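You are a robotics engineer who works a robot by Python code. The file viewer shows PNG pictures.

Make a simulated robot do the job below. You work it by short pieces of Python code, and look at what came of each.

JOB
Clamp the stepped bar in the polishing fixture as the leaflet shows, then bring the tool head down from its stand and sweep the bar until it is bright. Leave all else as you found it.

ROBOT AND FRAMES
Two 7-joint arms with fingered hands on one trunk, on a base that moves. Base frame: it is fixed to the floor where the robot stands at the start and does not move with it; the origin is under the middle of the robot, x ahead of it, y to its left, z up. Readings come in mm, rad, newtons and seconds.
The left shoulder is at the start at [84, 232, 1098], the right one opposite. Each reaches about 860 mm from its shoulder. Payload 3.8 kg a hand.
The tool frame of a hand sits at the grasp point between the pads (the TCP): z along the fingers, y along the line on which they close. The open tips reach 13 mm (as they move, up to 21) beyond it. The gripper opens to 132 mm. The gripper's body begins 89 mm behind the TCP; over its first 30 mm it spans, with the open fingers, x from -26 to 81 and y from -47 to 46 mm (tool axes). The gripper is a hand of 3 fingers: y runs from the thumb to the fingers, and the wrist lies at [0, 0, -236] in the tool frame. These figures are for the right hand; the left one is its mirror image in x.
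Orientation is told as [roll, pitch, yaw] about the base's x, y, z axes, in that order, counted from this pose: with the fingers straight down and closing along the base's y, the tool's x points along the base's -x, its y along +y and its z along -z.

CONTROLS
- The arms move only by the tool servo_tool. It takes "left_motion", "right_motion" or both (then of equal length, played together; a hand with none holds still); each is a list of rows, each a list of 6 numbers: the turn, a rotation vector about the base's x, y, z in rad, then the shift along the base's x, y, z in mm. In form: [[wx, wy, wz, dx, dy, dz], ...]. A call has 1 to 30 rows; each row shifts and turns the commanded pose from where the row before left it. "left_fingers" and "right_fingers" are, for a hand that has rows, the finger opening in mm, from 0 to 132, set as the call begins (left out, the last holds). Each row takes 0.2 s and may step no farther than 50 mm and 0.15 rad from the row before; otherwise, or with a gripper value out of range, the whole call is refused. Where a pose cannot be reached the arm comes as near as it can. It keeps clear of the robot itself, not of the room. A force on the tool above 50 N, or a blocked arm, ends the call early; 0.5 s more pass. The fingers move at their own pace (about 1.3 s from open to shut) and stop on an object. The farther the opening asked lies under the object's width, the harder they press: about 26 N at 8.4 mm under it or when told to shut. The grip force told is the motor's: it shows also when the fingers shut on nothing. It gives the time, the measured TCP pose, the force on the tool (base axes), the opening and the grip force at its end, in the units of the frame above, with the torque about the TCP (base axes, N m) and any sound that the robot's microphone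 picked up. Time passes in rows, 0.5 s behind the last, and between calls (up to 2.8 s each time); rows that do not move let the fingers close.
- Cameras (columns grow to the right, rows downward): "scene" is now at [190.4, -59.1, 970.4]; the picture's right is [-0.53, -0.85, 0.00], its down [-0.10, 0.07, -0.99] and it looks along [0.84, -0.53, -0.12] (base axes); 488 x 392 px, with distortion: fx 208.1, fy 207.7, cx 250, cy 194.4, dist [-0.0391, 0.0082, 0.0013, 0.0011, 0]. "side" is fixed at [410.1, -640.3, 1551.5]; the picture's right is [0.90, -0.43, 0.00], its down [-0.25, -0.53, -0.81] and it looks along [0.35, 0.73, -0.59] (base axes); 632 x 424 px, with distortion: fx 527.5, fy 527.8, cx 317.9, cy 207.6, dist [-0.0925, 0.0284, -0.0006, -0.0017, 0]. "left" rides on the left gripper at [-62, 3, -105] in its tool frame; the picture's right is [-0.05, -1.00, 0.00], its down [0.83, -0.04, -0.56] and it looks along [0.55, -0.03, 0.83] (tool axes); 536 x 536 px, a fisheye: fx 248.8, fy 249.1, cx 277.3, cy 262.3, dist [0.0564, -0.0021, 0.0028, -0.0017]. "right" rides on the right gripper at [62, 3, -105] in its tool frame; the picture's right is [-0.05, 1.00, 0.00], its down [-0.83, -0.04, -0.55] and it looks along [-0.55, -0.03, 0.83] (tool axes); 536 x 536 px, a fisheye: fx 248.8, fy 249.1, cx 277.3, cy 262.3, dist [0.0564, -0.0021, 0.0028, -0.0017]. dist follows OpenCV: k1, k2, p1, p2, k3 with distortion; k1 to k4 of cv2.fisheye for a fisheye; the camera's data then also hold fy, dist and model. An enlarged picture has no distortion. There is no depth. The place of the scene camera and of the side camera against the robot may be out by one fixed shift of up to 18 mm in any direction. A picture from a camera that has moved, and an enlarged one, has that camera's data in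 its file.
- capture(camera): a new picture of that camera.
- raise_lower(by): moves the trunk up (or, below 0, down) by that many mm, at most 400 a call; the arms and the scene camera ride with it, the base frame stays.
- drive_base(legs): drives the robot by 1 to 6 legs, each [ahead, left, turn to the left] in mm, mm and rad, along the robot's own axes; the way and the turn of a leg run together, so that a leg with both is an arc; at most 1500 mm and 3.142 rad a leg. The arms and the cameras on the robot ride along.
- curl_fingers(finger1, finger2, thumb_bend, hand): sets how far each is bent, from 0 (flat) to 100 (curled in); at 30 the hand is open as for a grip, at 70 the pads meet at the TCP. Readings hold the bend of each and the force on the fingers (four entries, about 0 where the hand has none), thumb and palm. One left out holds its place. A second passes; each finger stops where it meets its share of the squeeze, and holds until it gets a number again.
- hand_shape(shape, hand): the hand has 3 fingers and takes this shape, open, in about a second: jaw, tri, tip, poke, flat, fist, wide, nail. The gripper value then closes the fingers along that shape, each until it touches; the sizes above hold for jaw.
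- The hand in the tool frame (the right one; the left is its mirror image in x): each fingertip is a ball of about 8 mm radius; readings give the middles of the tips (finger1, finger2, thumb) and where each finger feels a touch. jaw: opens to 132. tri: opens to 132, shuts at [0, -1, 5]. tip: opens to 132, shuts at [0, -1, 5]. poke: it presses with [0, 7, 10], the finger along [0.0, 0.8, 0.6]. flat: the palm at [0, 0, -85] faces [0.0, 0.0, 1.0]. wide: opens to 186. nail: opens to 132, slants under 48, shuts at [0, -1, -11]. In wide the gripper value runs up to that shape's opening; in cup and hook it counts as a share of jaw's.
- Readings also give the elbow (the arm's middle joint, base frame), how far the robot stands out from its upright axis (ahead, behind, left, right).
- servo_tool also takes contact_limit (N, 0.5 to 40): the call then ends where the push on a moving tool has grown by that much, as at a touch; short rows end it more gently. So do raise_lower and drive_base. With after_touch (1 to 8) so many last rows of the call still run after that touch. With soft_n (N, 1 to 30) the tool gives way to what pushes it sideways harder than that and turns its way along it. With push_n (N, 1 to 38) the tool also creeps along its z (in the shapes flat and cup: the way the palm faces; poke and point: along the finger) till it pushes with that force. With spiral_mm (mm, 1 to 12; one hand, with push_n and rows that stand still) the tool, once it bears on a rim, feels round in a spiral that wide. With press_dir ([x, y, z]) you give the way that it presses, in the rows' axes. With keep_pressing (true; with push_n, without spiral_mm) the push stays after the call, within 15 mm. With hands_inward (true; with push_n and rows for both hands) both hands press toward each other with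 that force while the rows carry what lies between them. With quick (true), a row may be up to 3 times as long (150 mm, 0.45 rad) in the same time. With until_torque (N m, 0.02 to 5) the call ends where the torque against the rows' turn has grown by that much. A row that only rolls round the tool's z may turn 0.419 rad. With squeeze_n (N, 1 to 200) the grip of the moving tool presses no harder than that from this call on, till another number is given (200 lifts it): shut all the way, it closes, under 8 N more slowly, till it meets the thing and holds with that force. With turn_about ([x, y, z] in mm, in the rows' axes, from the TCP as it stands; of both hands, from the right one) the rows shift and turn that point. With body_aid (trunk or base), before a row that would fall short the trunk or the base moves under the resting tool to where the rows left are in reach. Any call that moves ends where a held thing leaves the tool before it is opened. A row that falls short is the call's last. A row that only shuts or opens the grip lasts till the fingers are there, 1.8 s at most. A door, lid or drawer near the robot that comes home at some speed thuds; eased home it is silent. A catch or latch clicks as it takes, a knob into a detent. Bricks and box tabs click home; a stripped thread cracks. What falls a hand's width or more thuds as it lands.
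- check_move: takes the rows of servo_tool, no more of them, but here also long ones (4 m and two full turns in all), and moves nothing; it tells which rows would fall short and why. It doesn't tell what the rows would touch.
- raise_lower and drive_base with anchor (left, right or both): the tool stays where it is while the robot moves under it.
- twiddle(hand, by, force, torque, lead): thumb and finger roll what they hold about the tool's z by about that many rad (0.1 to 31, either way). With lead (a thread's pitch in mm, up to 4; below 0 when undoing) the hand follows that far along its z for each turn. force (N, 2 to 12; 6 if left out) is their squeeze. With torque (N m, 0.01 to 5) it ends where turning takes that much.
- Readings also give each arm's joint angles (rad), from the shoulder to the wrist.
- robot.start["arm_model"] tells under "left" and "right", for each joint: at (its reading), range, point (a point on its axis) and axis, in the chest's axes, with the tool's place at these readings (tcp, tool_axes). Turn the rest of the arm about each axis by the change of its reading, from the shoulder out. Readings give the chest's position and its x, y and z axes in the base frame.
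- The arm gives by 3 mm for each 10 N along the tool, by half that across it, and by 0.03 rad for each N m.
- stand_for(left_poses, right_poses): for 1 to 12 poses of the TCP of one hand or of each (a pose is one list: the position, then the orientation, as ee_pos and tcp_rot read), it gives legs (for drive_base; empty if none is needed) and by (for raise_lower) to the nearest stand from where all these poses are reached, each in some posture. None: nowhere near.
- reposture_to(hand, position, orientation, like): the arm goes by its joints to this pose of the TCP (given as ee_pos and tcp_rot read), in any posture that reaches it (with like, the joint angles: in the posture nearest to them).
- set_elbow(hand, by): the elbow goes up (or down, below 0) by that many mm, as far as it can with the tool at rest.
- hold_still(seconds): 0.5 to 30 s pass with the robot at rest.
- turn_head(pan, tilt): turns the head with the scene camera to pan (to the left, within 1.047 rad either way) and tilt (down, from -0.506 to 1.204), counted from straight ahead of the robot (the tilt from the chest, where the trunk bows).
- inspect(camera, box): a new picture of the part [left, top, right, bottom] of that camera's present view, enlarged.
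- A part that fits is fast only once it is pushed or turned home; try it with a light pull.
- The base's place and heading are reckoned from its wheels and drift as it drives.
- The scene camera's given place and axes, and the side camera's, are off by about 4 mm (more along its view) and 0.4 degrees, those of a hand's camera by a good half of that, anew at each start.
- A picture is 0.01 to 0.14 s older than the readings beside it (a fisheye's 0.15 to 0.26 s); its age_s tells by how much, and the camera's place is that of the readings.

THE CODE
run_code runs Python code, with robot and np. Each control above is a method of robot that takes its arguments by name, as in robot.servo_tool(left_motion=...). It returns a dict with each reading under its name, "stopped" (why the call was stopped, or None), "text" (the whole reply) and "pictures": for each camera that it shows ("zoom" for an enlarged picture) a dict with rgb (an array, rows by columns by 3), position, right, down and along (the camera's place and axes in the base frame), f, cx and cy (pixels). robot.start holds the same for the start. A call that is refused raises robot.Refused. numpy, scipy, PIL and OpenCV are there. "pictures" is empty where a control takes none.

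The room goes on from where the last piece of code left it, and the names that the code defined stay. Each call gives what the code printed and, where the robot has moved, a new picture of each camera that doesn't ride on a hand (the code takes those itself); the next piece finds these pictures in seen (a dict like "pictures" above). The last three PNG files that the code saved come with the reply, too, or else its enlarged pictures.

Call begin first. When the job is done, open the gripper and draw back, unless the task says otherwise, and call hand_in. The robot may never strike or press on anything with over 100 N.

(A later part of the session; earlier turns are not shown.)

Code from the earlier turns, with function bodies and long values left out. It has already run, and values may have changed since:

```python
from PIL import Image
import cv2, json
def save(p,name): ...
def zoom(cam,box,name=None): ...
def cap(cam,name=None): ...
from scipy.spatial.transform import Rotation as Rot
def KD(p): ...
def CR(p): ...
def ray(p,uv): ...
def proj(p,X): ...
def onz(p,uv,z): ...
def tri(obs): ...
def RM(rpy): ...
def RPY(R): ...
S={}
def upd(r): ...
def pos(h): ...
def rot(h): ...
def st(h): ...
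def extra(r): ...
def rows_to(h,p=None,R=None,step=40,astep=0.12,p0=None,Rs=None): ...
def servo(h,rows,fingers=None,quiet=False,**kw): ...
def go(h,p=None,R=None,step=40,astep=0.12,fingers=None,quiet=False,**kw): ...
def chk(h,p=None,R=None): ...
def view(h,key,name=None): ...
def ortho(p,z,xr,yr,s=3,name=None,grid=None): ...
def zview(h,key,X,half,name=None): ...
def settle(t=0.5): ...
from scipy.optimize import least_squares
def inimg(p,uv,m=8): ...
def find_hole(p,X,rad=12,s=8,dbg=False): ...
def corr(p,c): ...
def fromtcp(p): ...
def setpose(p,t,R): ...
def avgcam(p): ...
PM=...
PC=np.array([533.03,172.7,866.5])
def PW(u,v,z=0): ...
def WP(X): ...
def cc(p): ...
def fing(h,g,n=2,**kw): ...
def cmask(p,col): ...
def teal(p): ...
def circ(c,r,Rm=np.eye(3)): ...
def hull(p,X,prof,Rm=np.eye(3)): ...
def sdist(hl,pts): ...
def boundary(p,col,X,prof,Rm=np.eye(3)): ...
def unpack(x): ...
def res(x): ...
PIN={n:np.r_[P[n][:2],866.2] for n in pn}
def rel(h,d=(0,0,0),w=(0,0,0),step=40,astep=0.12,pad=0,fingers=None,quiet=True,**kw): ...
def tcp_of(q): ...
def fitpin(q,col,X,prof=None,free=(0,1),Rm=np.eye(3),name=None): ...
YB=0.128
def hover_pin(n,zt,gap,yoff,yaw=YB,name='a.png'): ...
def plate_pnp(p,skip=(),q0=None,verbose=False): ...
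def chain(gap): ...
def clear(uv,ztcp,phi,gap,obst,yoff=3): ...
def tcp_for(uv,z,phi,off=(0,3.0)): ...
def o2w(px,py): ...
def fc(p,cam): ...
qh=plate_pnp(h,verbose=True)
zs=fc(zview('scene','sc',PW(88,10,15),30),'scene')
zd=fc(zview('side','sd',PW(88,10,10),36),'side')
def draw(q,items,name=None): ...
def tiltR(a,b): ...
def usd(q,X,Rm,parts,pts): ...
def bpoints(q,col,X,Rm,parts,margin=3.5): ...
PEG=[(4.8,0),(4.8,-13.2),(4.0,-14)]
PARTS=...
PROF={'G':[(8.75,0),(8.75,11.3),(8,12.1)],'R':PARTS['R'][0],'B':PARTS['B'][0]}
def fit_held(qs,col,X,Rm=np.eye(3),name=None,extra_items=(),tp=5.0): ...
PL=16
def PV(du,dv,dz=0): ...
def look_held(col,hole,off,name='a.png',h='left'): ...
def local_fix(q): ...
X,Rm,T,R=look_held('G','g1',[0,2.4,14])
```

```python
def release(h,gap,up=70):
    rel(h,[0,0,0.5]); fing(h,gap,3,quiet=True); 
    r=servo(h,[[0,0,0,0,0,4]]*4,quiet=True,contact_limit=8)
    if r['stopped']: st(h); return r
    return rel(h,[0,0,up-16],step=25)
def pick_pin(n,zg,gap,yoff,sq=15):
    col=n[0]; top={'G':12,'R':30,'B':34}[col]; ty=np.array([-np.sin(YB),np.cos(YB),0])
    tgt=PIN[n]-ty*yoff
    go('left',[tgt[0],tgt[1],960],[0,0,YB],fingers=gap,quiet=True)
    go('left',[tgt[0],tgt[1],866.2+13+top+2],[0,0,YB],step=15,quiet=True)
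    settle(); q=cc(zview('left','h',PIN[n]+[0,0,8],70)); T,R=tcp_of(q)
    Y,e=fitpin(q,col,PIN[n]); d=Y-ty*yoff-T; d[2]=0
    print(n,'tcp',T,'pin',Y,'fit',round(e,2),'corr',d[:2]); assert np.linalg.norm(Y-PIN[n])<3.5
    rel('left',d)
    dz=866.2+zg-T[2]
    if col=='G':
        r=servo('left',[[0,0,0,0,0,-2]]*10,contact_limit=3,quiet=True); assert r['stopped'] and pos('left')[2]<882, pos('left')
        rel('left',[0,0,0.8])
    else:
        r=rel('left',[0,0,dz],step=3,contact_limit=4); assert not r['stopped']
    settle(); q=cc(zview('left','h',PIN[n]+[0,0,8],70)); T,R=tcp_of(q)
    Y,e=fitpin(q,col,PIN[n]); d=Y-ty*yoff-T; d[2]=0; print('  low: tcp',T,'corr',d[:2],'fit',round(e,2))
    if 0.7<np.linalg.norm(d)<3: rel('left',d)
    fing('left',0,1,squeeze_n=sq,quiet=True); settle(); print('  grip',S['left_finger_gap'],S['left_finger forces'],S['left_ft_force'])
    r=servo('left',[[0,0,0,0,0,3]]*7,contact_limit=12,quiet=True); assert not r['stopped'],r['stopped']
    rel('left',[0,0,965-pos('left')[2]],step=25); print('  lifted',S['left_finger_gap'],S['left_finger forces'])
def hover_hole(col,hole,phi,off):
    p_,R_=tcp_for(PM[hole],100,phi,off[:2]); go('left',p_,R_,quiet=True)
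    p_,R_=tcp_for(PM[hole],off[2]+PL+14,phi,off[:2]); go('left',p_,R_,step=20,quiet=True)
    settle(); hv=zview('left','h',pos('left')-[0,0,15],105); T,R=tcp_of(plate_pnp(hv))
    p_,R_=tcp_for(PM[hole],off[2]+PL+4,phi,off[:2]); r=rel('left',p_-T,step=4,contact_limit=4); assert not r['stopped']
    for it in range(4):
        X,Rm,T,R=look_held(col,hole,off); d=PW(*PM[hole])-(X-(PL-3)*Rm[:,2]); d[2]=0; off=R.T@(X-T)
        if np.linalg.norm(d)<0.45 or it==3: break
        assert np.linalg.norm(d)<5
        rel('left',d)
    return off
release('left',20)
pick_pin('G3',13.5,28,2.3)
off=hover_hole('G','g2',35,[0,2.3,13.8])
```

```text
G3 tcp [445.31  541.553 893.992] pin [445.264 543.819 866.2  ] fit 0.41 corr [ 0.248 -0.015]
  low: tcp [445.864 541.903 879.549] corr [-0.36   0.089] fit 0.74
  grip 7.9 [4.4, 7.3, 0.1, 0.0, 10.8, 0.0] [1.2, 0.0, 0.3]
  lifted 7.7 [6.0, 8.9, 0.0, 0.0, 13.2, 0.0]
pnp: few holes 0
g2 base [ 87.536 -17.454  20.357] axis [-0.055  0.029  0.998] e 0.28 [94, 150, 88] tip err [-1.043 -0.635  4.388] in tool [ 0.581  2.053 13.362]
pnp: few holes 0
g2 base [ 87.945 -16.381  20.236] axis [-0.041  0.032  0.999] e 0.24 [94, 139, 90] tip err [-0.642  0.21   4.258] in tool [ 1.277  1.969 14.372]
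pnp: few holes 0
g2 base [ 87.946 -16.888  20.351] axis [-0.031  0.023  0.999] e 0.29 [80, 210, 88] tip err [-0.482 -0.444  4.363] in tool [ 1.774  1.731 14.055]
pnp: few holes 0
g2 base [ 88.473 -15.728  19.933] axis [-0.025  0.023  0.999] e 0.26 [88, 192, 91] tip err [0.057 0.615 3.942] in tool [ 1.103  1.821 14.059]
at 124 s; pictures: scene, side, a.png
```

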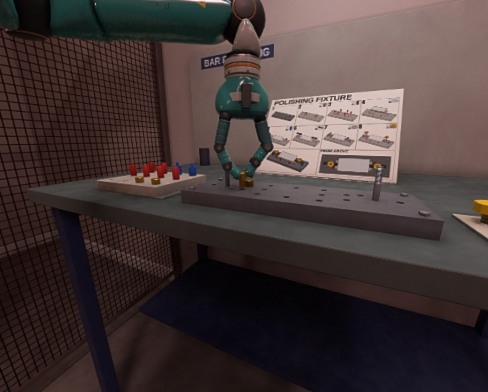

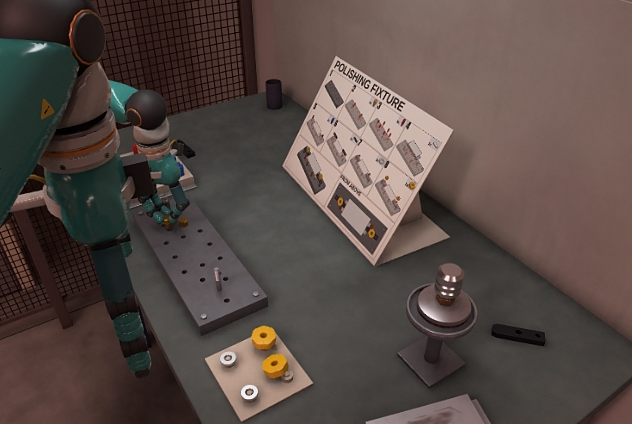

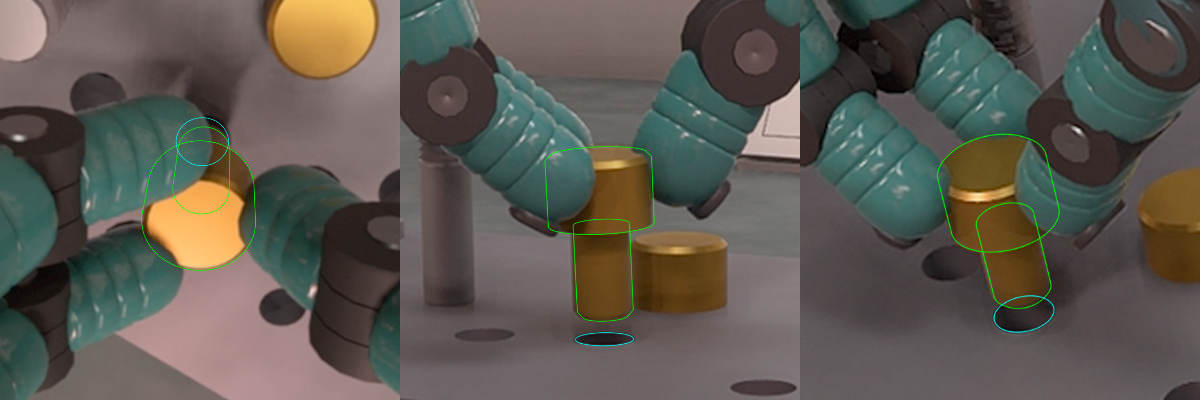

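```python
def insert(off,lim=6):
    z0=pos('left')[2]
    r=servo('left',[[0,0,0,0,0,-1.5]]*17,contact_limit=lim,quiet=True)
    z=pos('left')[2]-PC[2]-off[2]; print('insert: base height %.1f'%z,S['left_ft_force'],S['left_finger forces'],bool(r['stopped']))
    return z
z=insert(off)
zview('scene',None,PW(88,-16,15),30,'a.png');
```

```text
insert: base height -0.1 [0.4, -0.1, 1.0] [6.3, 11.4, 0.0, 0.1, 14.7, 0.0] True
at 128 s; pictures: scene, side, a.png
```

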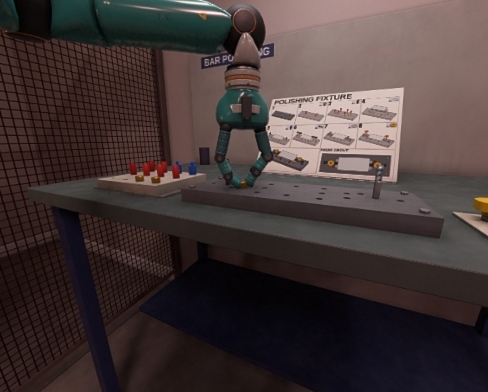

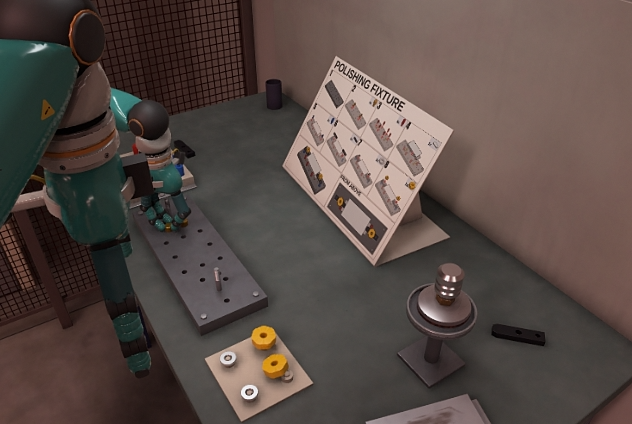

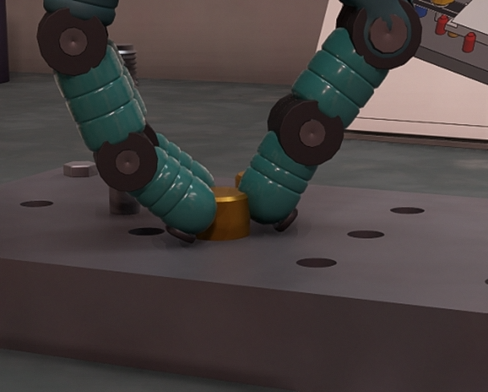

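```python
release('left',20)
pick_pin('G2',13.5,28,2.3)
off=hover_hole('G','g3',-75,[0,2.3,13.8])
```

```text
G2 tcp [451.623 492.328 891.304] pin [451.158 495.118 866.2  ] fit 0.66 corr [-0.171  0.508]
  low: tcp [452.482 491.551 879.191] corr [-0.412  0.569] fit 0.55
  grip 7.0 [4.7, 7.8, 0.0, 0.1, 11.3, 0.1] [0.5, -0.8, 1.1]
  lifted 6.9 [6.2, 8.8, 0.1, 0.1, 13.2, 0.1]
g3 base [-86.78   17.413  21.985] axis [0.035 0.034 0.999] e 0.08 [74, 160, 49] tip err [0.758 0.789 6.004] in tool [ 0.21   2.811 13.372]
g3 base [-87.171  16.522  21.892] axis [0.037 0.031 0.999] e 0.09 [73, 163, 49] tip err [ 0.406 -0.121  5.911] in tool [ 0.176  2.777 13.292]
g3 base [-88.053  17.032  21.771] axis [0.04  0.036 0.999] e 0.09 [77, 162, 48] tip err [-0.547  0.316  5.795] in tool [ 0.154  2.806 13.296]
g3 base [-87.542  15.73   21.619] axis [0.026 0.031 0.999] e 0.09 [78, 161, 40] tip err [ 0.015 -0.754  5.633] in tool [ 0.266  2.942 13.426]
at 153 s; pictures: scene, side, a.png
```

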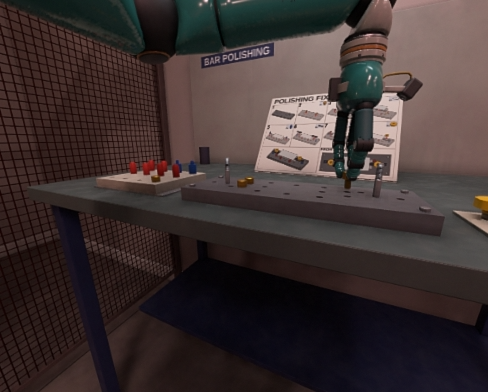

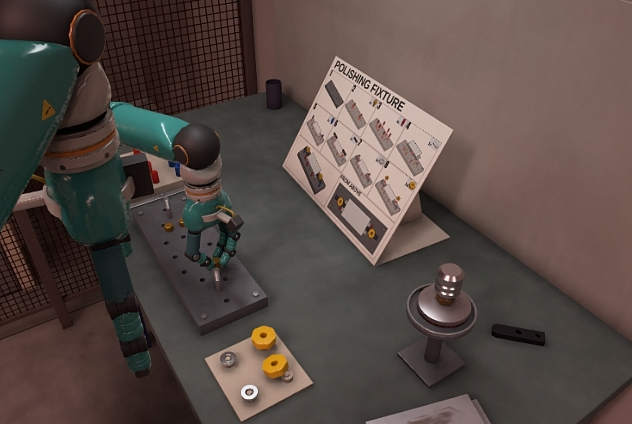

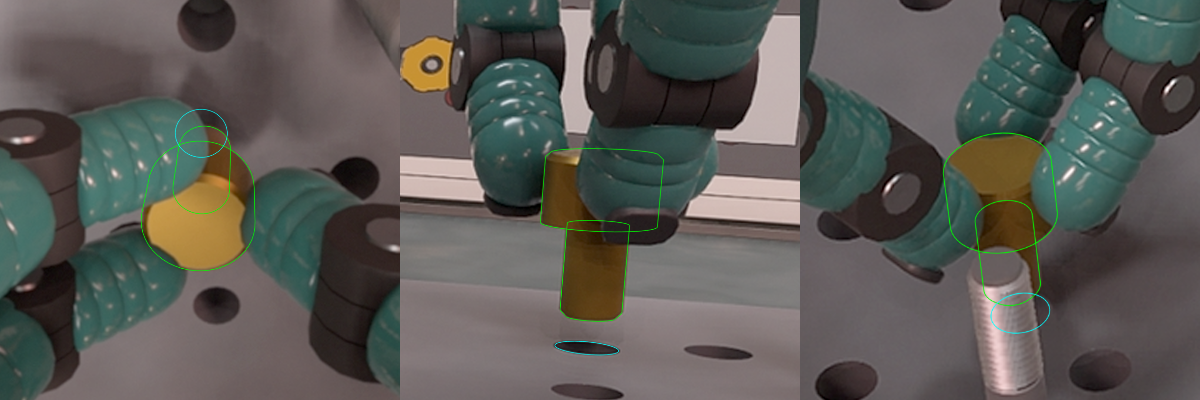

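```python
def hover_hole(col,hole,phi,off):
    p_,R_=tcp_for(PM[hole],100,phi,off[:2]); r=go('left',p_,R_,quiet=True)
    assert np.linalg.norm(pos('left')-p_)<6 and Rot.from_matrix(R_@rot('left').T).magnitude()<0.03
    p_,R_=tcp_for(PM[hole],off[2]+PL+16,phi,off[:2]); r=go('left',p_,R_,step=20,quiet=True,contact_limit=5); assert not r['stopped']
    settle(); hv=zview('left','h',pos('left')-[0,0,15],105); T,R=tcp_of(plate_pnp(hv))
    p_,R_=tcp_for(PM[hole],off[2]+PL+4,phi,off[:2]); r=rel('left',p_-T,step=4,contact_limit=4); assert not r['stopped']
    for it in range(4):
        X,Rm,T,R=look_held(col,hole,off); d=PW(*PM[hole])-(X-(PL-2)*Rm[:,2]); d[2]=0; off=R.T@(X-T)
        if np.linalg.norm(d)<0.7 or it==3: break
        assert np.linalg.norm(d)<5
        rel('left',d*0.85)
    return off
z=insert(off); assert z<2
release('left',20)
pick_pin('G1',13.5,28,2.3)
p_,R_=tcp_for(PM['g4'],100,145); chk('left',p_,R_)
off=hover_hole('G','g4',145,[0,2.3,13.8])
```

```text
insert: base height -0.2 [-0.2, -0.5, 0.6] [8.2, 10.4, 0.1, 0.0, 14.4, 0.1] True
G1 tcp [458.093 441.718 894.005] pin [458.082 444.586 866.2  ] fit 0.55 corr [0.282 0.588]
  low: tcp [457.93  442.006 878.43 ] corr [0.996 0.422] fit 0.81
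  grip 8.0 [4.3, 7.6, 0.0, 0.0, 10.2, 0.0] [-0.8, 0.3, 1.7]
  lifted 8.0 [6.3, 10.9, 0.1, 0.0, 12.6, 0.0]
every row is in reach
left fingertips at the last pose, as now bent (base frame): [[517.0, 85.0, 962.0], [535.0, 69.0, 960.0], [537.0, 98.0, 963.0]]
g4 base [-89.2   -12.423  21.231] axis [-0.026 -0.012  1.   ] e 0.39 [72, 254, 53] tip err [-1.067  4.009  5.238] in tool [ 2.009  0.974 12.582]
g4 base [-88.745 -15.532  21.096] axis [ 0.037 -0.017  0.999] e 0.53 [80, 233, 43] tip err [-0.396 -0.089  5.11 ] in tool [ 3.02   0.801 12.701]
at 185 s; pictures: scene, side, a.png
```

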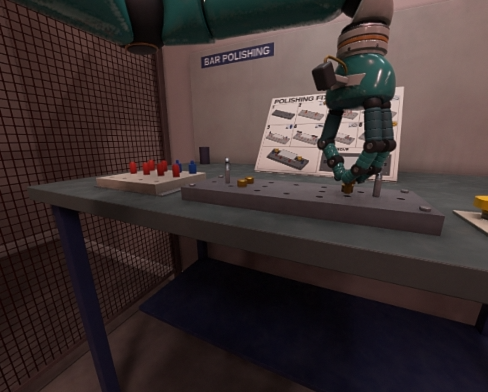

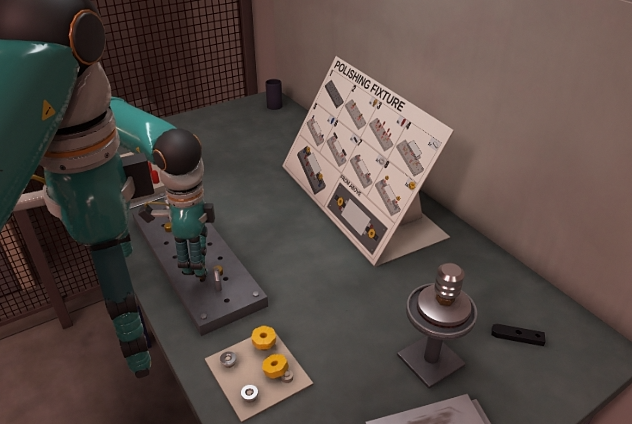

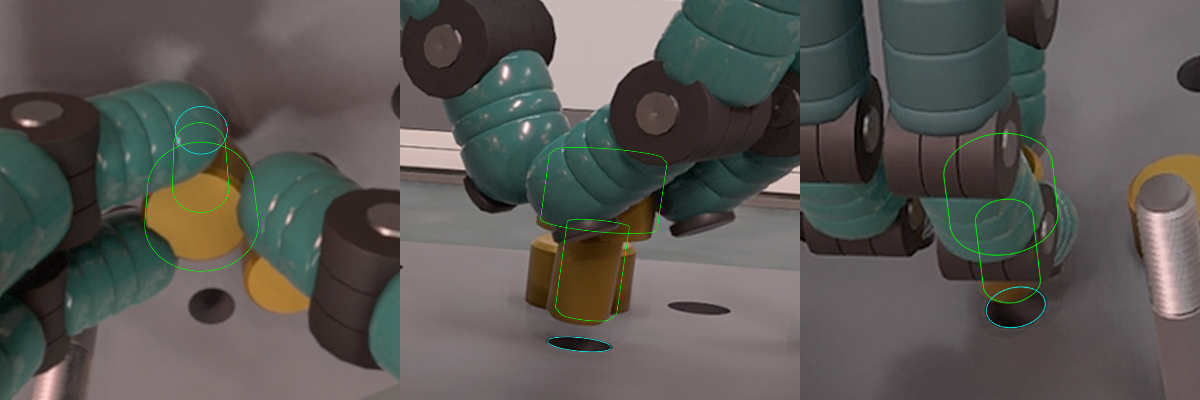

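```python
def look_nom(col,hole,off,name='a.png',ax=None):
    settle()
    hv=zview('left','h',pos('left')-[0,0,15],105); qh=plate_pnp(hv,verbose=True); T,R=tcp_of(qh); X=T+R@np.array(off)
    zs=local_fix(fc(zview('scene','sc',X,30),'scene')); zd=local_fix(fc(zview('side','sd',X,36),'side'))
    ims=[]
    for q in(qh,zs,zd):
        s=q['f']/((X-q['position'])@CR(q)[:,2]); k=3; im=cv2.resize(np.asarray(q['rgb']).astype(np.uint8),None,fx=k,fy=k,interpolation=cv2.INTER_CUBIC); im=(255*(im/255.)**0.7).astype(np.uint8)
        for pr in PARTS[col]:
            hl=hull(q,X,pr); cv2.polylines(im,[((hl.points[hl.vertices]*k+1)*16).astype(np.int32)],True,(0,255,0),1,cv2.LINE_AA,4)
        cv2.polylines(im,[((proj(q,circ(PW(*PM[hole]),5))*k+1)*16).astype(np.int32)],True,(0,255,255),1,cv2.LINE_AA,4)
        c=proj(q,X+[0,0,4])*k; hw=int(34*s*k); M=np.float32([[200/hw,0,200-c[0]*200/hw],[0,200/hw,200-c[1]*200/hw]]); ims.append(cv2.warpAffine(im,M,(400,400),flags=cv2.INTER_AREA))
    Image.fromarray(np.hstack(ims)).save(name); print('nominal base err',WP(X)-[*PM[hole],0]); return X
off=np.array([0.15,2.6,13.4])
X=look_nom('G','g4',off)
d=PW(*PM['g4'])-X; d[2]=0; rel('left',d*0.9)
X=look_nom('G','g4',off,'b.png')
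```

```text
pnp ['r5', 'r6', 'd4'] shift [0.453 0.34  0.46 ] rot [-0.046  0.587  0.216] rms 0.08254231719500507
nominal base err [-0.498 -2.869 20.367]
pnp ['r5', 'r6', 'd4'] shift [-0.403 -0.166 -0.164] rot [ 0.421 -0.444  0.396] rms 0.08312812898498494
nominal base err [ 0.49  -0.512 20.227]
at 187 s; pictures: scene, side, a.png, b.png
```

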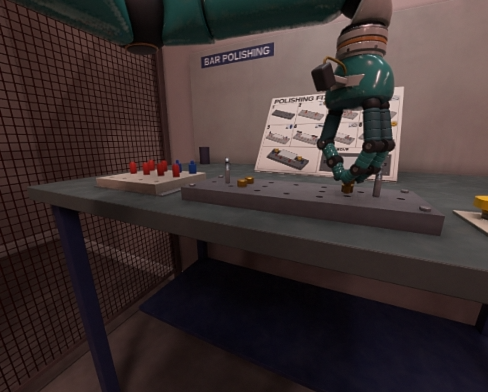

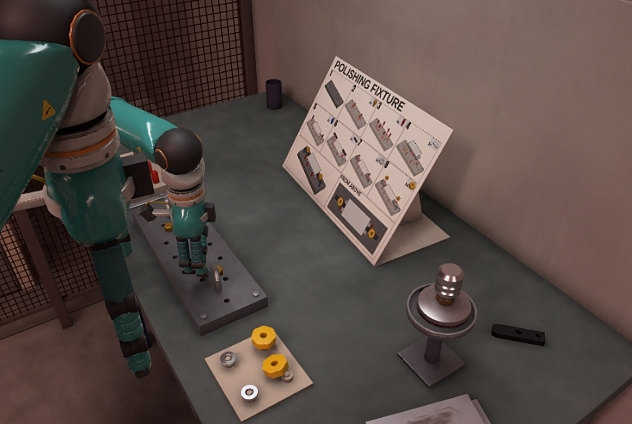

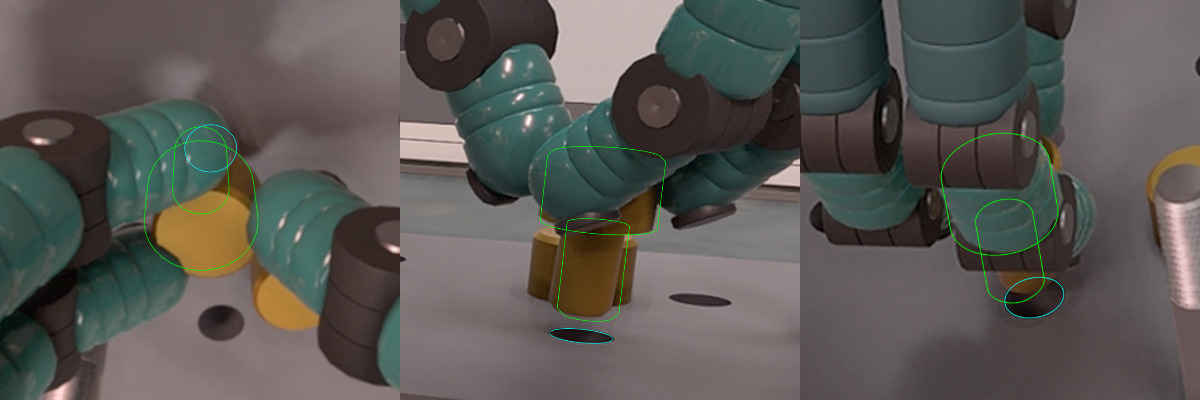

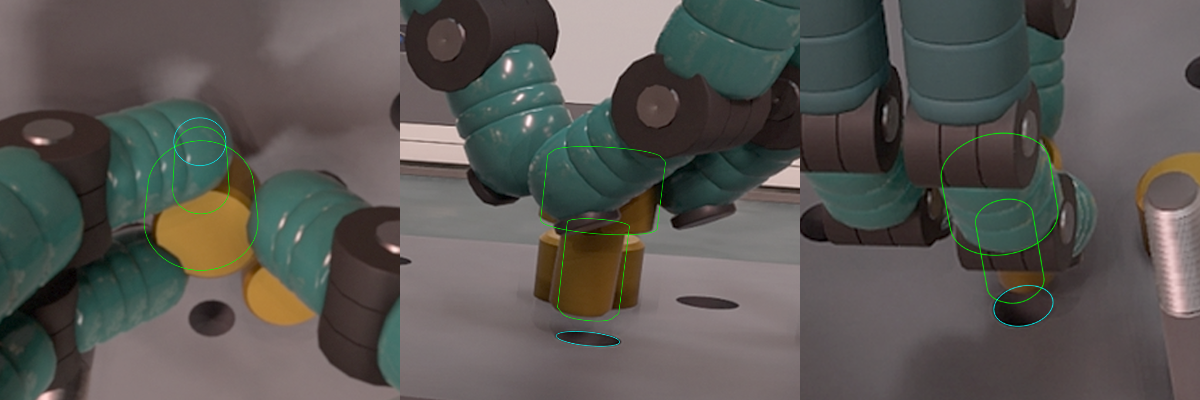

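```python
PLACED={'g1':'G','g2':'G','g3':'G'}
_bp=bpoints
def bpoints(q,col,X,Rm,parts,margin=3.5):
    c,s=_bp(q,col,X,Rm,parts,margin)
    for n,cl in PLACED.items():
        if cl==col and len(c) and ((PW(*PM[n])-q['position'])@CR(q)[:,2])>20:
            c=c[usd(q,PW(*PM[n]),np.eye(3),PARTS[cl][:-1],c)>0.9*s]
    return c,s
X,Rm,T,R=look_held('G','g4',[1.5,2,13])
```

```text
g4 base [-86.89  -14.253  20.362] axis [-0.038 -0.044  0.998] e 0.11 [56, 58, 51] tip err [1.73  2.446 4.389] in tool [ 1.637  0.805 13.332]
at 187 s; pictures: scene, side, a.png
```

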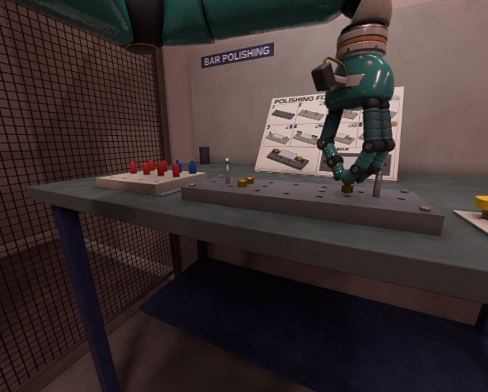

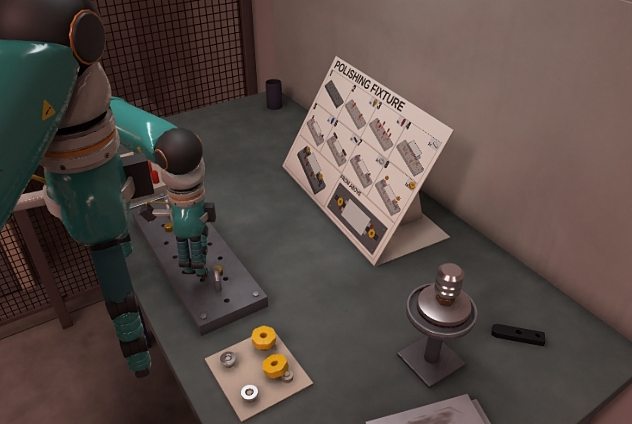

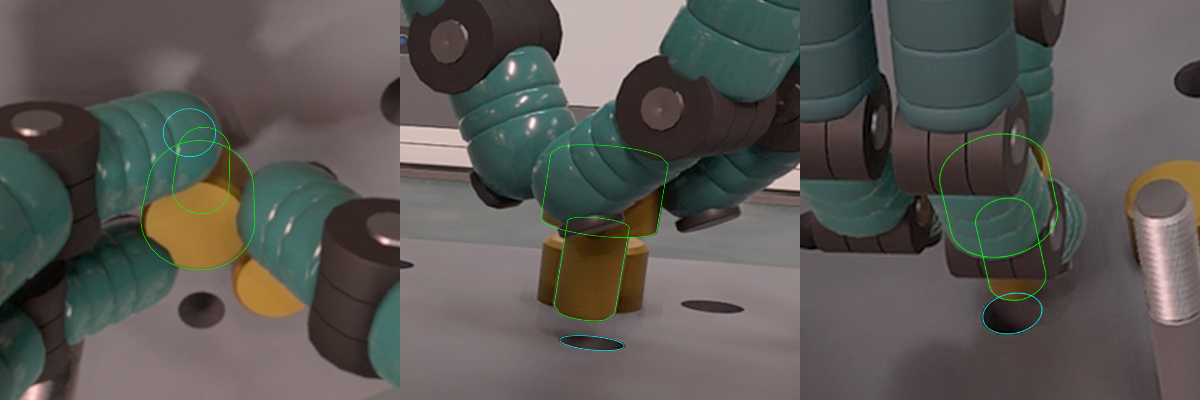

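```python
def align(col,hole,X,Rm,T,R):
    for it in range(4):
        d=PW(*PM[hole])-(X-(PL-2)*Rm[:,2]); d[2]=0; off=R.T@(X-T)
        if np.linalg.norm(d)<0.7: break
        assert np.linalg.norm(d)<5
        rel('left',d*0.9); X,Rm,T,R=look_held(col,hole,off)
    return off
off=align('G','g4',X,Rm,T,R)
z=insert(off)
if z<2:
    release('left',20); PLACED['g4']='G'
    zview('scene',None,PW(0,0,10),80,'b.png')
```

```text
g4 base [-87.745 -16.204  20.284] axis [-0.026 -0.042  0.999] e 0.10 [59, 67, 52] tip err [0.874 0.293 4.303] in tool [ 1.561  0.884 13.273]
g4 base [-88.706 -15.82   20.177] axis [-0.026 -0.045  0.999] e 0.09 [59, 69, 52] tip err [-0.051  0.69   4.198] in tool [ 1.578  0.902 13.269]
insert: base height 0.1 [-0.3, 0.9, 1.5] [6.2, 12.9, 0.0, 0.1, 14.3, 0.1] True
at 197 s; pictures: scene, side, a.png, b.png
```

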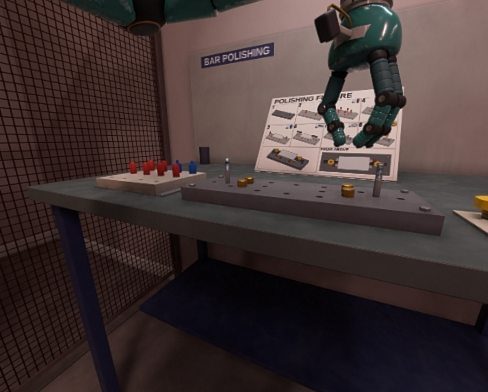

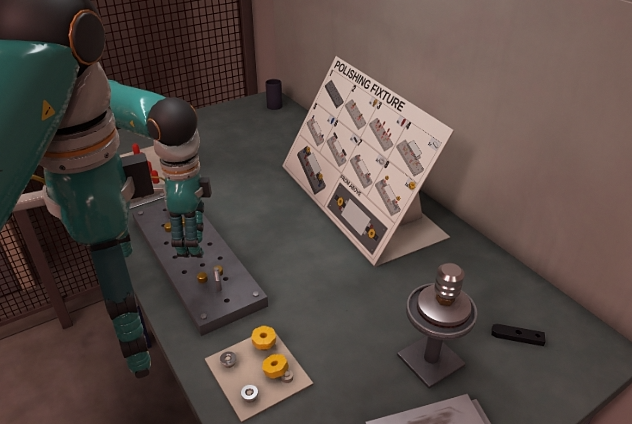

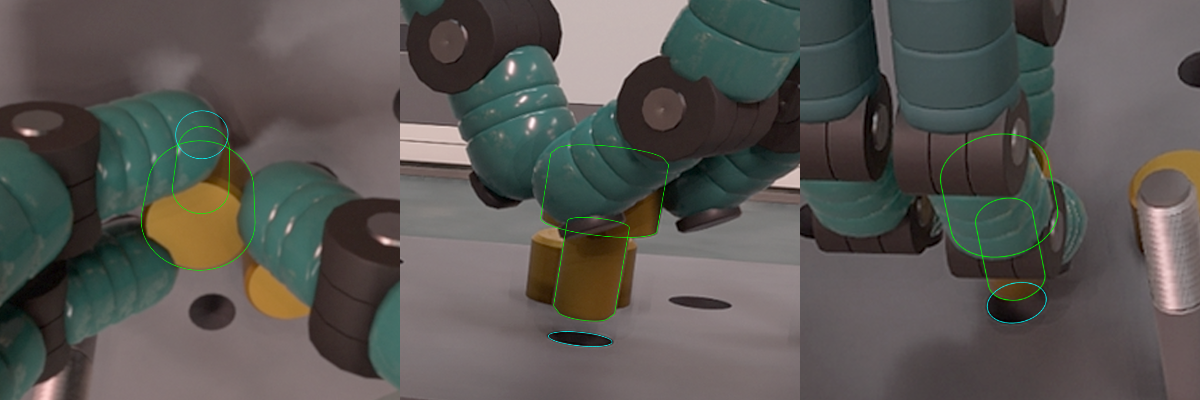

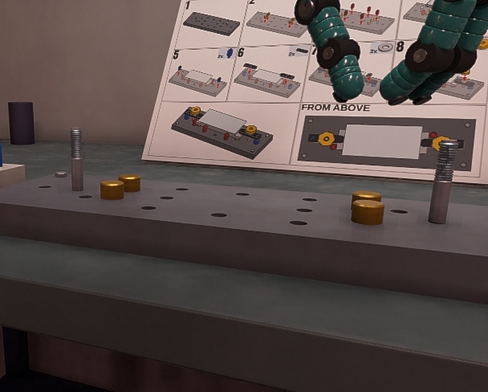

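```python
obst=[(128,0,5,51),(-128,0,5,51)]+[(*PM[n],9,12) for n in('g1','g2','g3','g4')]
for n in ['r1','r6','r2','r4','r3','r5']:
    print(n,' '.join('%d:%.0f'%(a,clear(PM[n],25,np.radians(a),16,obst,2.6)) for a in range(-130,140,10)))
    obst.append((*PM[n],8,30))
pick_pin('R4',25,26,2.3)
off=hover_hole('R','r1',70,[0,2.6,25])
```

```text
r1 -130:-0 -120:-0 -110:-0 -100:-3 -90:-6 -80:-9 -70:-10 -60:-9 -50:-4 -40:-6 -30:-10 -20:-10 -10:-8 0:-4 10:-1 20:0 30:0 40:0 50:1 60:3 70:5 80:7 90:5 100:-0 110:-5 120:-10 130:-11
r6 -130:1 -120:3 -110:5 -100:7 -90:5 -80:-0 -70:-5 -60:-10 -50:-11 -40:-11 -30:-7 -20:-2 -10:-0 0:-0 10:0 20:0 30:-0 40:-0 50:-0 60:-0 70:-0 80:-3 90:-6 100:-9 110:-10 120:-9 130:-4
r2 -130:11 -120:13 -110:16 -100:19 -90:22 -80:23 -70:20 -60:17 -50:15 -40:12 -30:11 -20:9 -10:8 0:8 10:8 20:10 30:11 40:9 50:8 60:8 70:8 80:10 90:11 100:13 110:15 120:18 130:21
r4 -130:15 -120:17 -110:20 -100:23 -90:22 -80:19 -70:16 -60:13 -50:11 -40:9 -30:9 -20:9 -10:10 0:12 10:15 20:18 30:21 40:24 50:21 60:18 70:15 80:13 90:11 100:10 110:8 120:8 130:8
r3 -130:21 -120:18 -110:15 -100:13 -90:11 -80:10 -70:8 -60:8 -50:8 -40:6 -30:6 -20:8 -10:8 0:6 10:6 20:9 30:11 40:12 50:15 60:17 70:20 80:23 90:22 100:19 110:16 120:13 130:11
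r5 -130:8 -120:8 -110:8 -100:10 -90:11 -80:13 -70:15 -60:18 -50:21 -40:24 -30:21 -20:18 -10:15 0:12 10:10 20:9 30:9 40:9 50:11 60:13 70:16 80:19 90:22 100:23 110:20 120:17 130:15
R4 tcp [499.697 599.725 913.021] pin [498.486 601.386 866.2  ] fit 1.9 corr [-0.918 -0.62 ]
  low: tcp [500.272 598.55  890.512] corr [-1.227 -0.074] fit 3.37
  grip 6.7 [4.6, 5.7, 0.1, 0.0, 9.3, 0.1] [0.6, 0.1, -0.5]
  lifted 5.6 [6.8, 8.1, 0.0, 0.1, 12.9, 0.1]
r1 base [108.962 -19.804  21.208] axis [-0.027 -0.018  0.999] e 0.15 [113, 204, 140] tip err [0.692 2.158 5.217] in tool [-1.101  1.259 24.678]
r1 base [108.266 -21.579  21.051] axis [-0.025 -0.021  0.999] e 0.15 [115, 205, 128] tip err [0.047 0.359 5.06 ] in tool [-1.134  1.287 24.692]
at 220 s; pictures: scene, side, a.png
```

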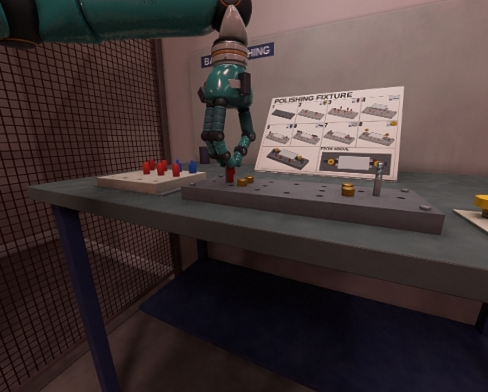

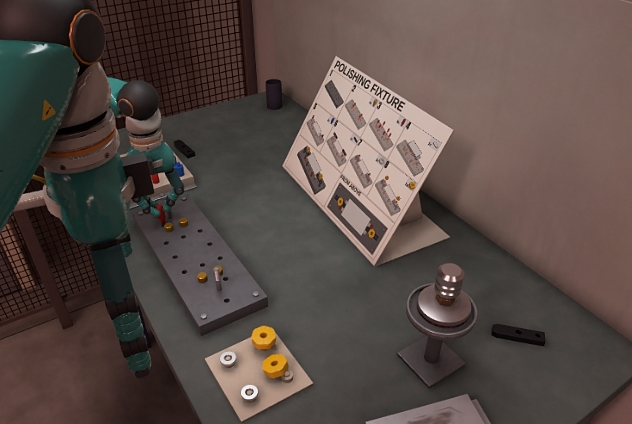

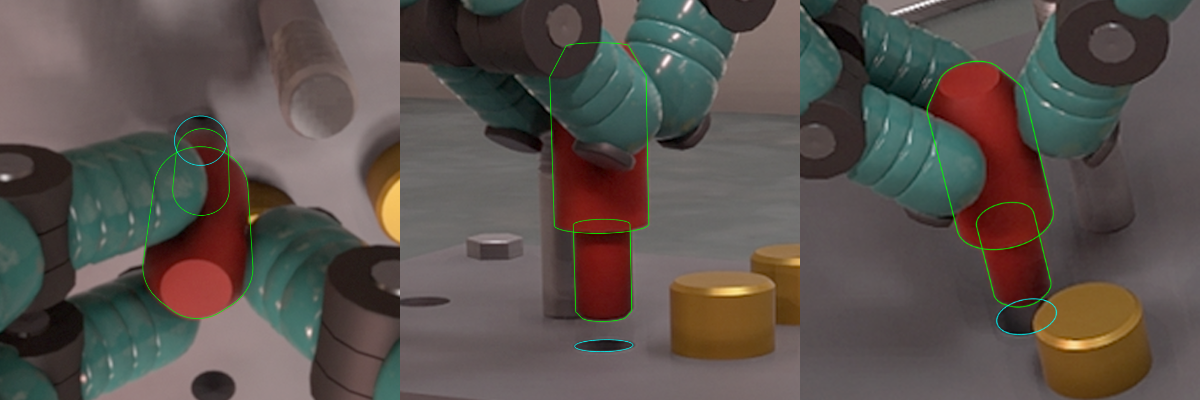

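```python
z=insert(off); assert z<2
release('left',16); PLACED['r1']='R'
PROF['R']=[(7.85,0),(7.85,25),(5.05,30)]
_fitpin=fitpin
def fitpin(q,col,X,name='b.png'):
    prof=PROF[col]; X=np.array(X,float); parts=[prof]+([PARTS['B'][1]] if col=='B' else [])
    b,s=_bp(q,col,X,np.eye(3),parts,3.0)
    def f(x): return usd(q,X+[x[0],x[1],0],np.eye(3),parts,b)/s-x[2]
    def g(x):
        r=f(x); k=np.where(r>0,0.5,0.2); return np.r_[np.sign(r)*k*np.sqrt(np.log1p((r/k)**2)),x[2]*3]
    so=least_squares(g,np.zeros(3)); Y=X+[*so.x[:2],0]
    if name:
        im=np.asarray(q['rgb']).astype(np.uint8).copy()
        for pr in parts:
            hl=hull(q,Y,pr); cv2.polylines(im,[(hl.points[hl.vertices]*16).astype(np.int32)],True,(0,255,0),1,cv2.LINE_AA,4)
        for z in b: cv2.circle(im,tuple(z.round().astype(int)),1,(255,0,255),-1)
        Image.fromarray(im).save(name)
    return Y,np.median(np.abs(f(so.x)))
pick_pin('R3',25,26,2.3)
off=hover_hole('R','r6',-100,[0,2.3,25])
```

```text
insert: base height -0.4 [0.5, 0.2, 2.2] [8.3, 8.9, 0.1, 0.0, 13.3, 0.1] True
R3 tcp [505.763 549.041 911.516] pin [504.869 551.243 866.2  ] fit 0.1 corr [-0.6   -0.079]
  low: tcp [505.602 550.145 891.18 ] corr [-0.655 -1.059] fit 0.07
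  grip 6.0 [4.3, 5.9, 0.0, 0.1, 9.1, 0.0] [0.1, 0.0, -0.3]
  lifted 4.9 [5.3, 6.5, 0.0, 0.0, 9.8, 0.0]
pnp: few holes 1
r6 base [-109.545   22.319   19.564] axis [0.01  0.018 1.   ] e 0.17 [123, 242, 138] tip err [-1.303  0.622  3.567] in tool [-1.175  1.926 25.176]
r6 base [-108.576   21.949   19.466] axis [0.012 0.017 1.   ] e 0.15 [124, 229, 133] tip err [-0.321  0.219  3.47 ] in tool [-0.918  1.862 25.511]
at 249 s; pictures: scene, side, b.png, a.png
```

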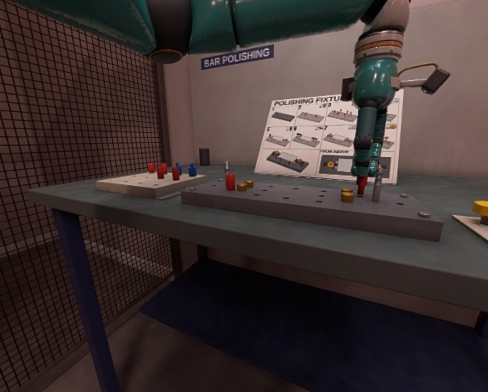

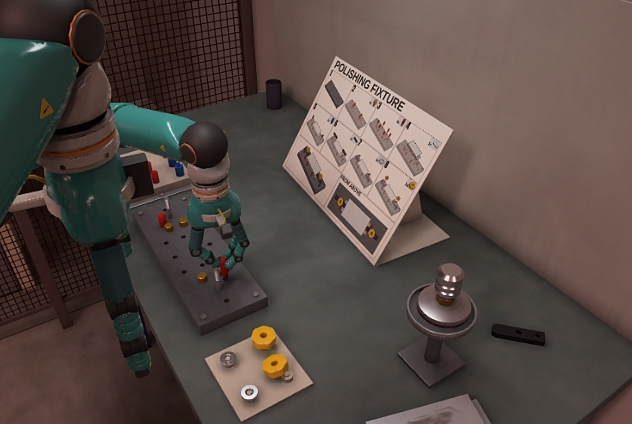

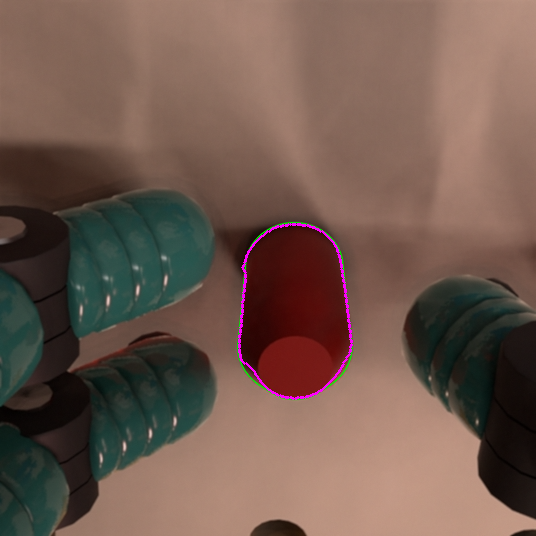

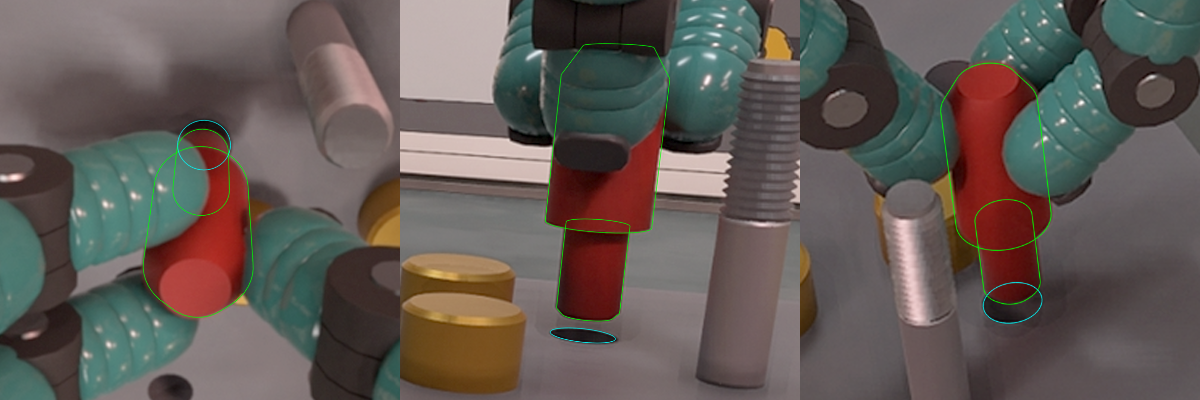

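```python
z=insert(off); assert z<2
release('left',16); PLACED['r6']='R'
for pin,hole,phi in(('R2','r2',-75),('R1','r4',-85)):
    pick_pin(pin,25,26,2.3)
    off=hover_hole('R',hole,phi,[0,2.0,25])
    z=insert(off); assert z<2
    release('left',18); PLACED[hole]='R'
```

```text
insert: base height -1.9 [1.5, -1.1, 1.4] [7.3, 9.2, 0.0, 0.0, 13.3, 0.0] True
R2 tcp [512.727 499.127 910.881] pin [511.406 502.26  866.2  ] fit 0.09 corr [-1.028  0.852]
  low: tcp [511.712 500.927 891.856] corr [ 0.189 -0.718] fit 0.09
  grip 5.7 [4.8, 6.5, 0.0, 0.0, 10.0, 0.0] [-0.2, 0.0, 1.2]
  lifted 5.8 [7.0, 9.9, 0.0, 0.0, 12.1, 0.0]
r2 base [51.257 36.997 17.759] axis [0.044 0.019 0.999] e 0.13 [108, 203, 131] tip err [ 1.041 -0.237  1.778] in tool [ 0.948  2.682 26.458]
r2 base [50.427 37.532 17.722] axis [0.041 0.019 0.999] e 0.13 [110, 208, 125] tip err [0.206 0.337 1.739] in tool [ 0.893  2.694 26.562]
insert: base height -0.7 [0.7, 0.5, 0.3] [7.5, 12.8, 0.1, 0.0, 13.7, 0.0] True
R1 tcp [516.856 451.121 912.416] pin [518.36  453.218 866.2  ] fit 0.1 corr [ 1.798 -0.185]
  low: tcp [518.212 448.878 891.207] corr [-0.572  0.749] fit 0.07
  grip 5.6 [4.4, 5.3, 0.0, 0.1, 9.0, 0.0] [-0.7, 0.8, 0.1]
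  lifted 5.6 [4.6, 5.7, 0.0, 0.1, 9.1, 0.0]
r4 base [-50.401  39.137  20.672] axis [0.03  0.023 0.999] e 0.13 [115, 238, 150] tip err [-0.702  2.108  4.684] in tool [-0.466  3.336 25.304]
r4 base [-49.861  37.804  20.519] axis [0.029 0.022 0.999] e 0.13 [122, 220, 154] tip err [-0.15   0.799  4.529] in tool [-0.395  3.267 25.312]
r4 base [-49.878  37.843  20.512] axis [0.03  0.023 0.999] e 0.12 [120, 219, 151] tip err [-0.185  0.827  4.523] in tool [-0.473  3.284 25.326]
r4 base [-49.401  36.522  20.381] axis [0.029 0.023 0.999] e 0.12 [122, 236, 149] tip err [ 0.288 -0.488  4.392] in tool [-0.428  3.319 25.281]
insert: base height -0.8 [0.4, 1.1, 1.7] [7.2, 8.6, 0.0, 0.0, 13.6, 0.0] True
at 316 s; pictures: scene, side, b.png, a.png
```

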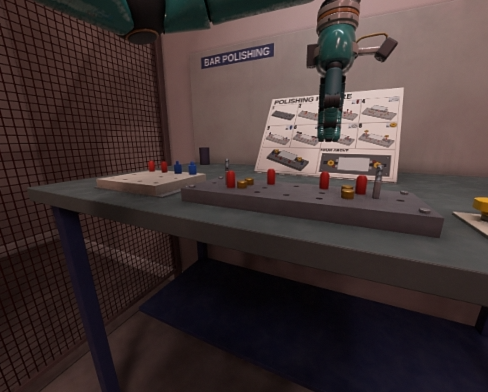

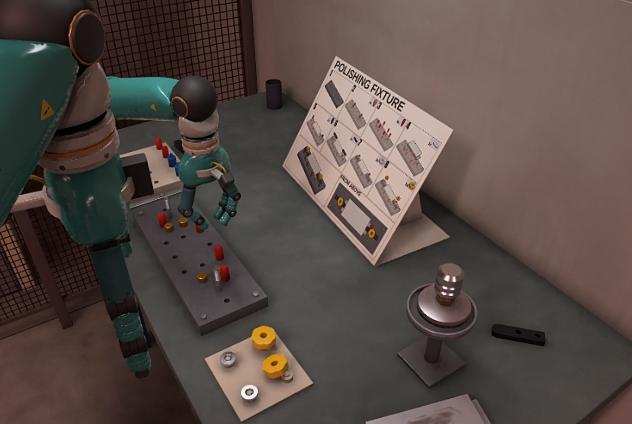

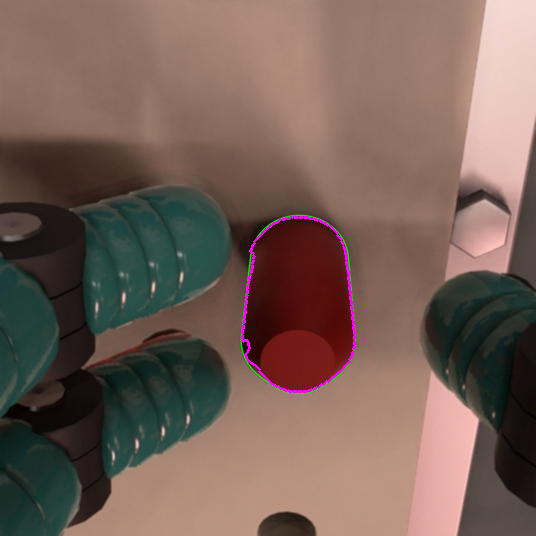

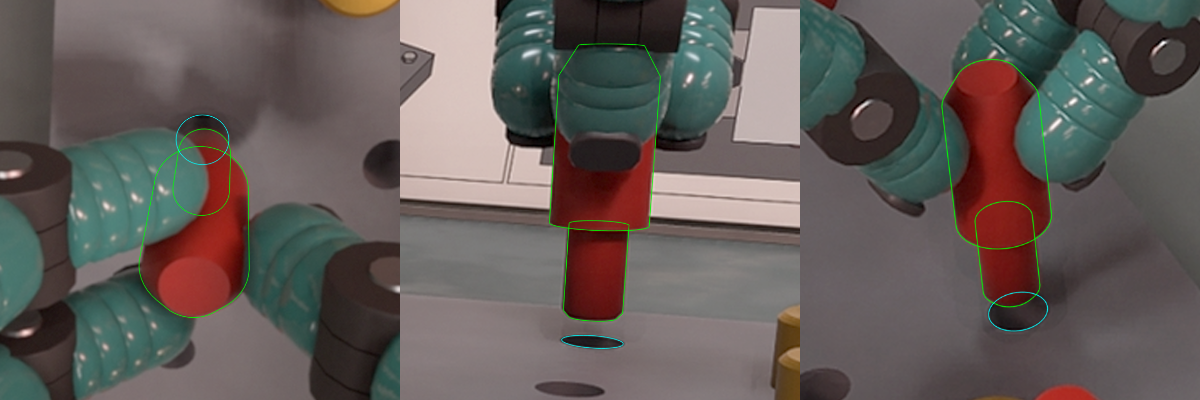

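```python
r=chk('left',PIN['R6']+[0,0,25],[0,0,YB]); r2=chk('left',PIN['R6']+[0,0,95],[0,0,YB])
assert 'every row is in reach' in r['text'] and 'every row is in reach' in r2['text']
for pin,hole,phi in(('R6','r3',-90),('R5','r5',-60)):
    pick_pin(pin,25,26,2.3)
    off=hover_hole('R',hole,phi,[0,2.3,25.3])
    z=insert(off); assert z<2
    release('left',18); PLACED[hole]='R'
```

```text
every row is in reach
left fingertips at the last pose, as now bent (base frame): [[568.0, 629.0, 884.0], [544.0, 626.0, 885.0], [561.0, 593.0, 885.0]]
every row is in reach
left fingertips at the last pose, as now bent (base frame): [[568.0, 629.0, 954.0], [544.0, 626.0, 955.0], [561.0, 593.0, 955.0]]
R6 tcp [557.56  608.736 912.323] pin [558.275 608.642 866.2  ] fit 0.09 corr [ 1.008 -2.375]
  low: tcp [557.521 606.216 891.739] corr [0.946 0.296] fit 0.08
  grip 4.9 [6.1, 8.5, 0.1, 0.1, 10.1, 0.0] [-0.2, 0.4, -0.2]
  lifted 3.8 [7.4, 10.5, 0.0, 0.0, 12.9, 0.0]
pnp: few holes 1
pnp: few holes 1
r3 base [ 50.694 -35.48   18.354] axis [ 0.032 -0.019  0.999] e 0.12 [82, 236, 108] tip err [1.062 0.554 2.365] in tool [ 1.377  2.874 25.862]
pnp: few holes 1
r3 base [ 50.246 -36.438  18.267] axis [ 0.027 -0.02   0.999] e 0.14 [83, 235, 108] tip err [ 0.619 -0.322  2.276] in tool [ 2.082  2.887 25.886]
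insert: base height -0.4 [-1.3, -0.9, 0.1] [7.9, 12.7, 0.0, 0.1, 14.2, 0.0] True
R5 tcp [565.404 558.429 912.522] pin [564.487 560.024 866.2  ] fit 0.1 corr [-0.624 -0.686]
  low: tcp [564.446 557.227 891.282] corr [ 0.416 -0.169] fit 0.09
  grip 6.5 [7.2, 7.0, 0.1, 0.1, 12.6, 0.0] [0.2, 0.5, 0.9]
  lifted 6.6 [7.5, 8.2, 0.0, 0.0, 13.5, 0.0]
pnp: few holes 1
pnp: few holes 1
r5 base [-49.331 -35.104  19.95 ] axis [0.031 0.018 0.999] e 0.12 [105, 200, 135] tip err [0.441 0.862 3.961] in tool [ 0.282  2.759 25.902]
pnp: few holes 1
r5 base [-49.699 -35.857  19.565] axis [0.042 0.024 0.999] e 0.16 [109, 204, 132] tip err [ 0.006 -0.073  3.584] in tool [ 0.438  2.561 25.016]
insert: base height 16.1 [1.2, 0.3, 0.6] [7.6, 8.5, 0.0, 0.0, 12.8, 0.0] True
Traceback (most recent call last):
  File "code41", line 7, in <module>
    z=insert(off); assert z<2
                          ^^^
AssertionError
at 369 s; pictures: scene, side, b.png, a.png
```

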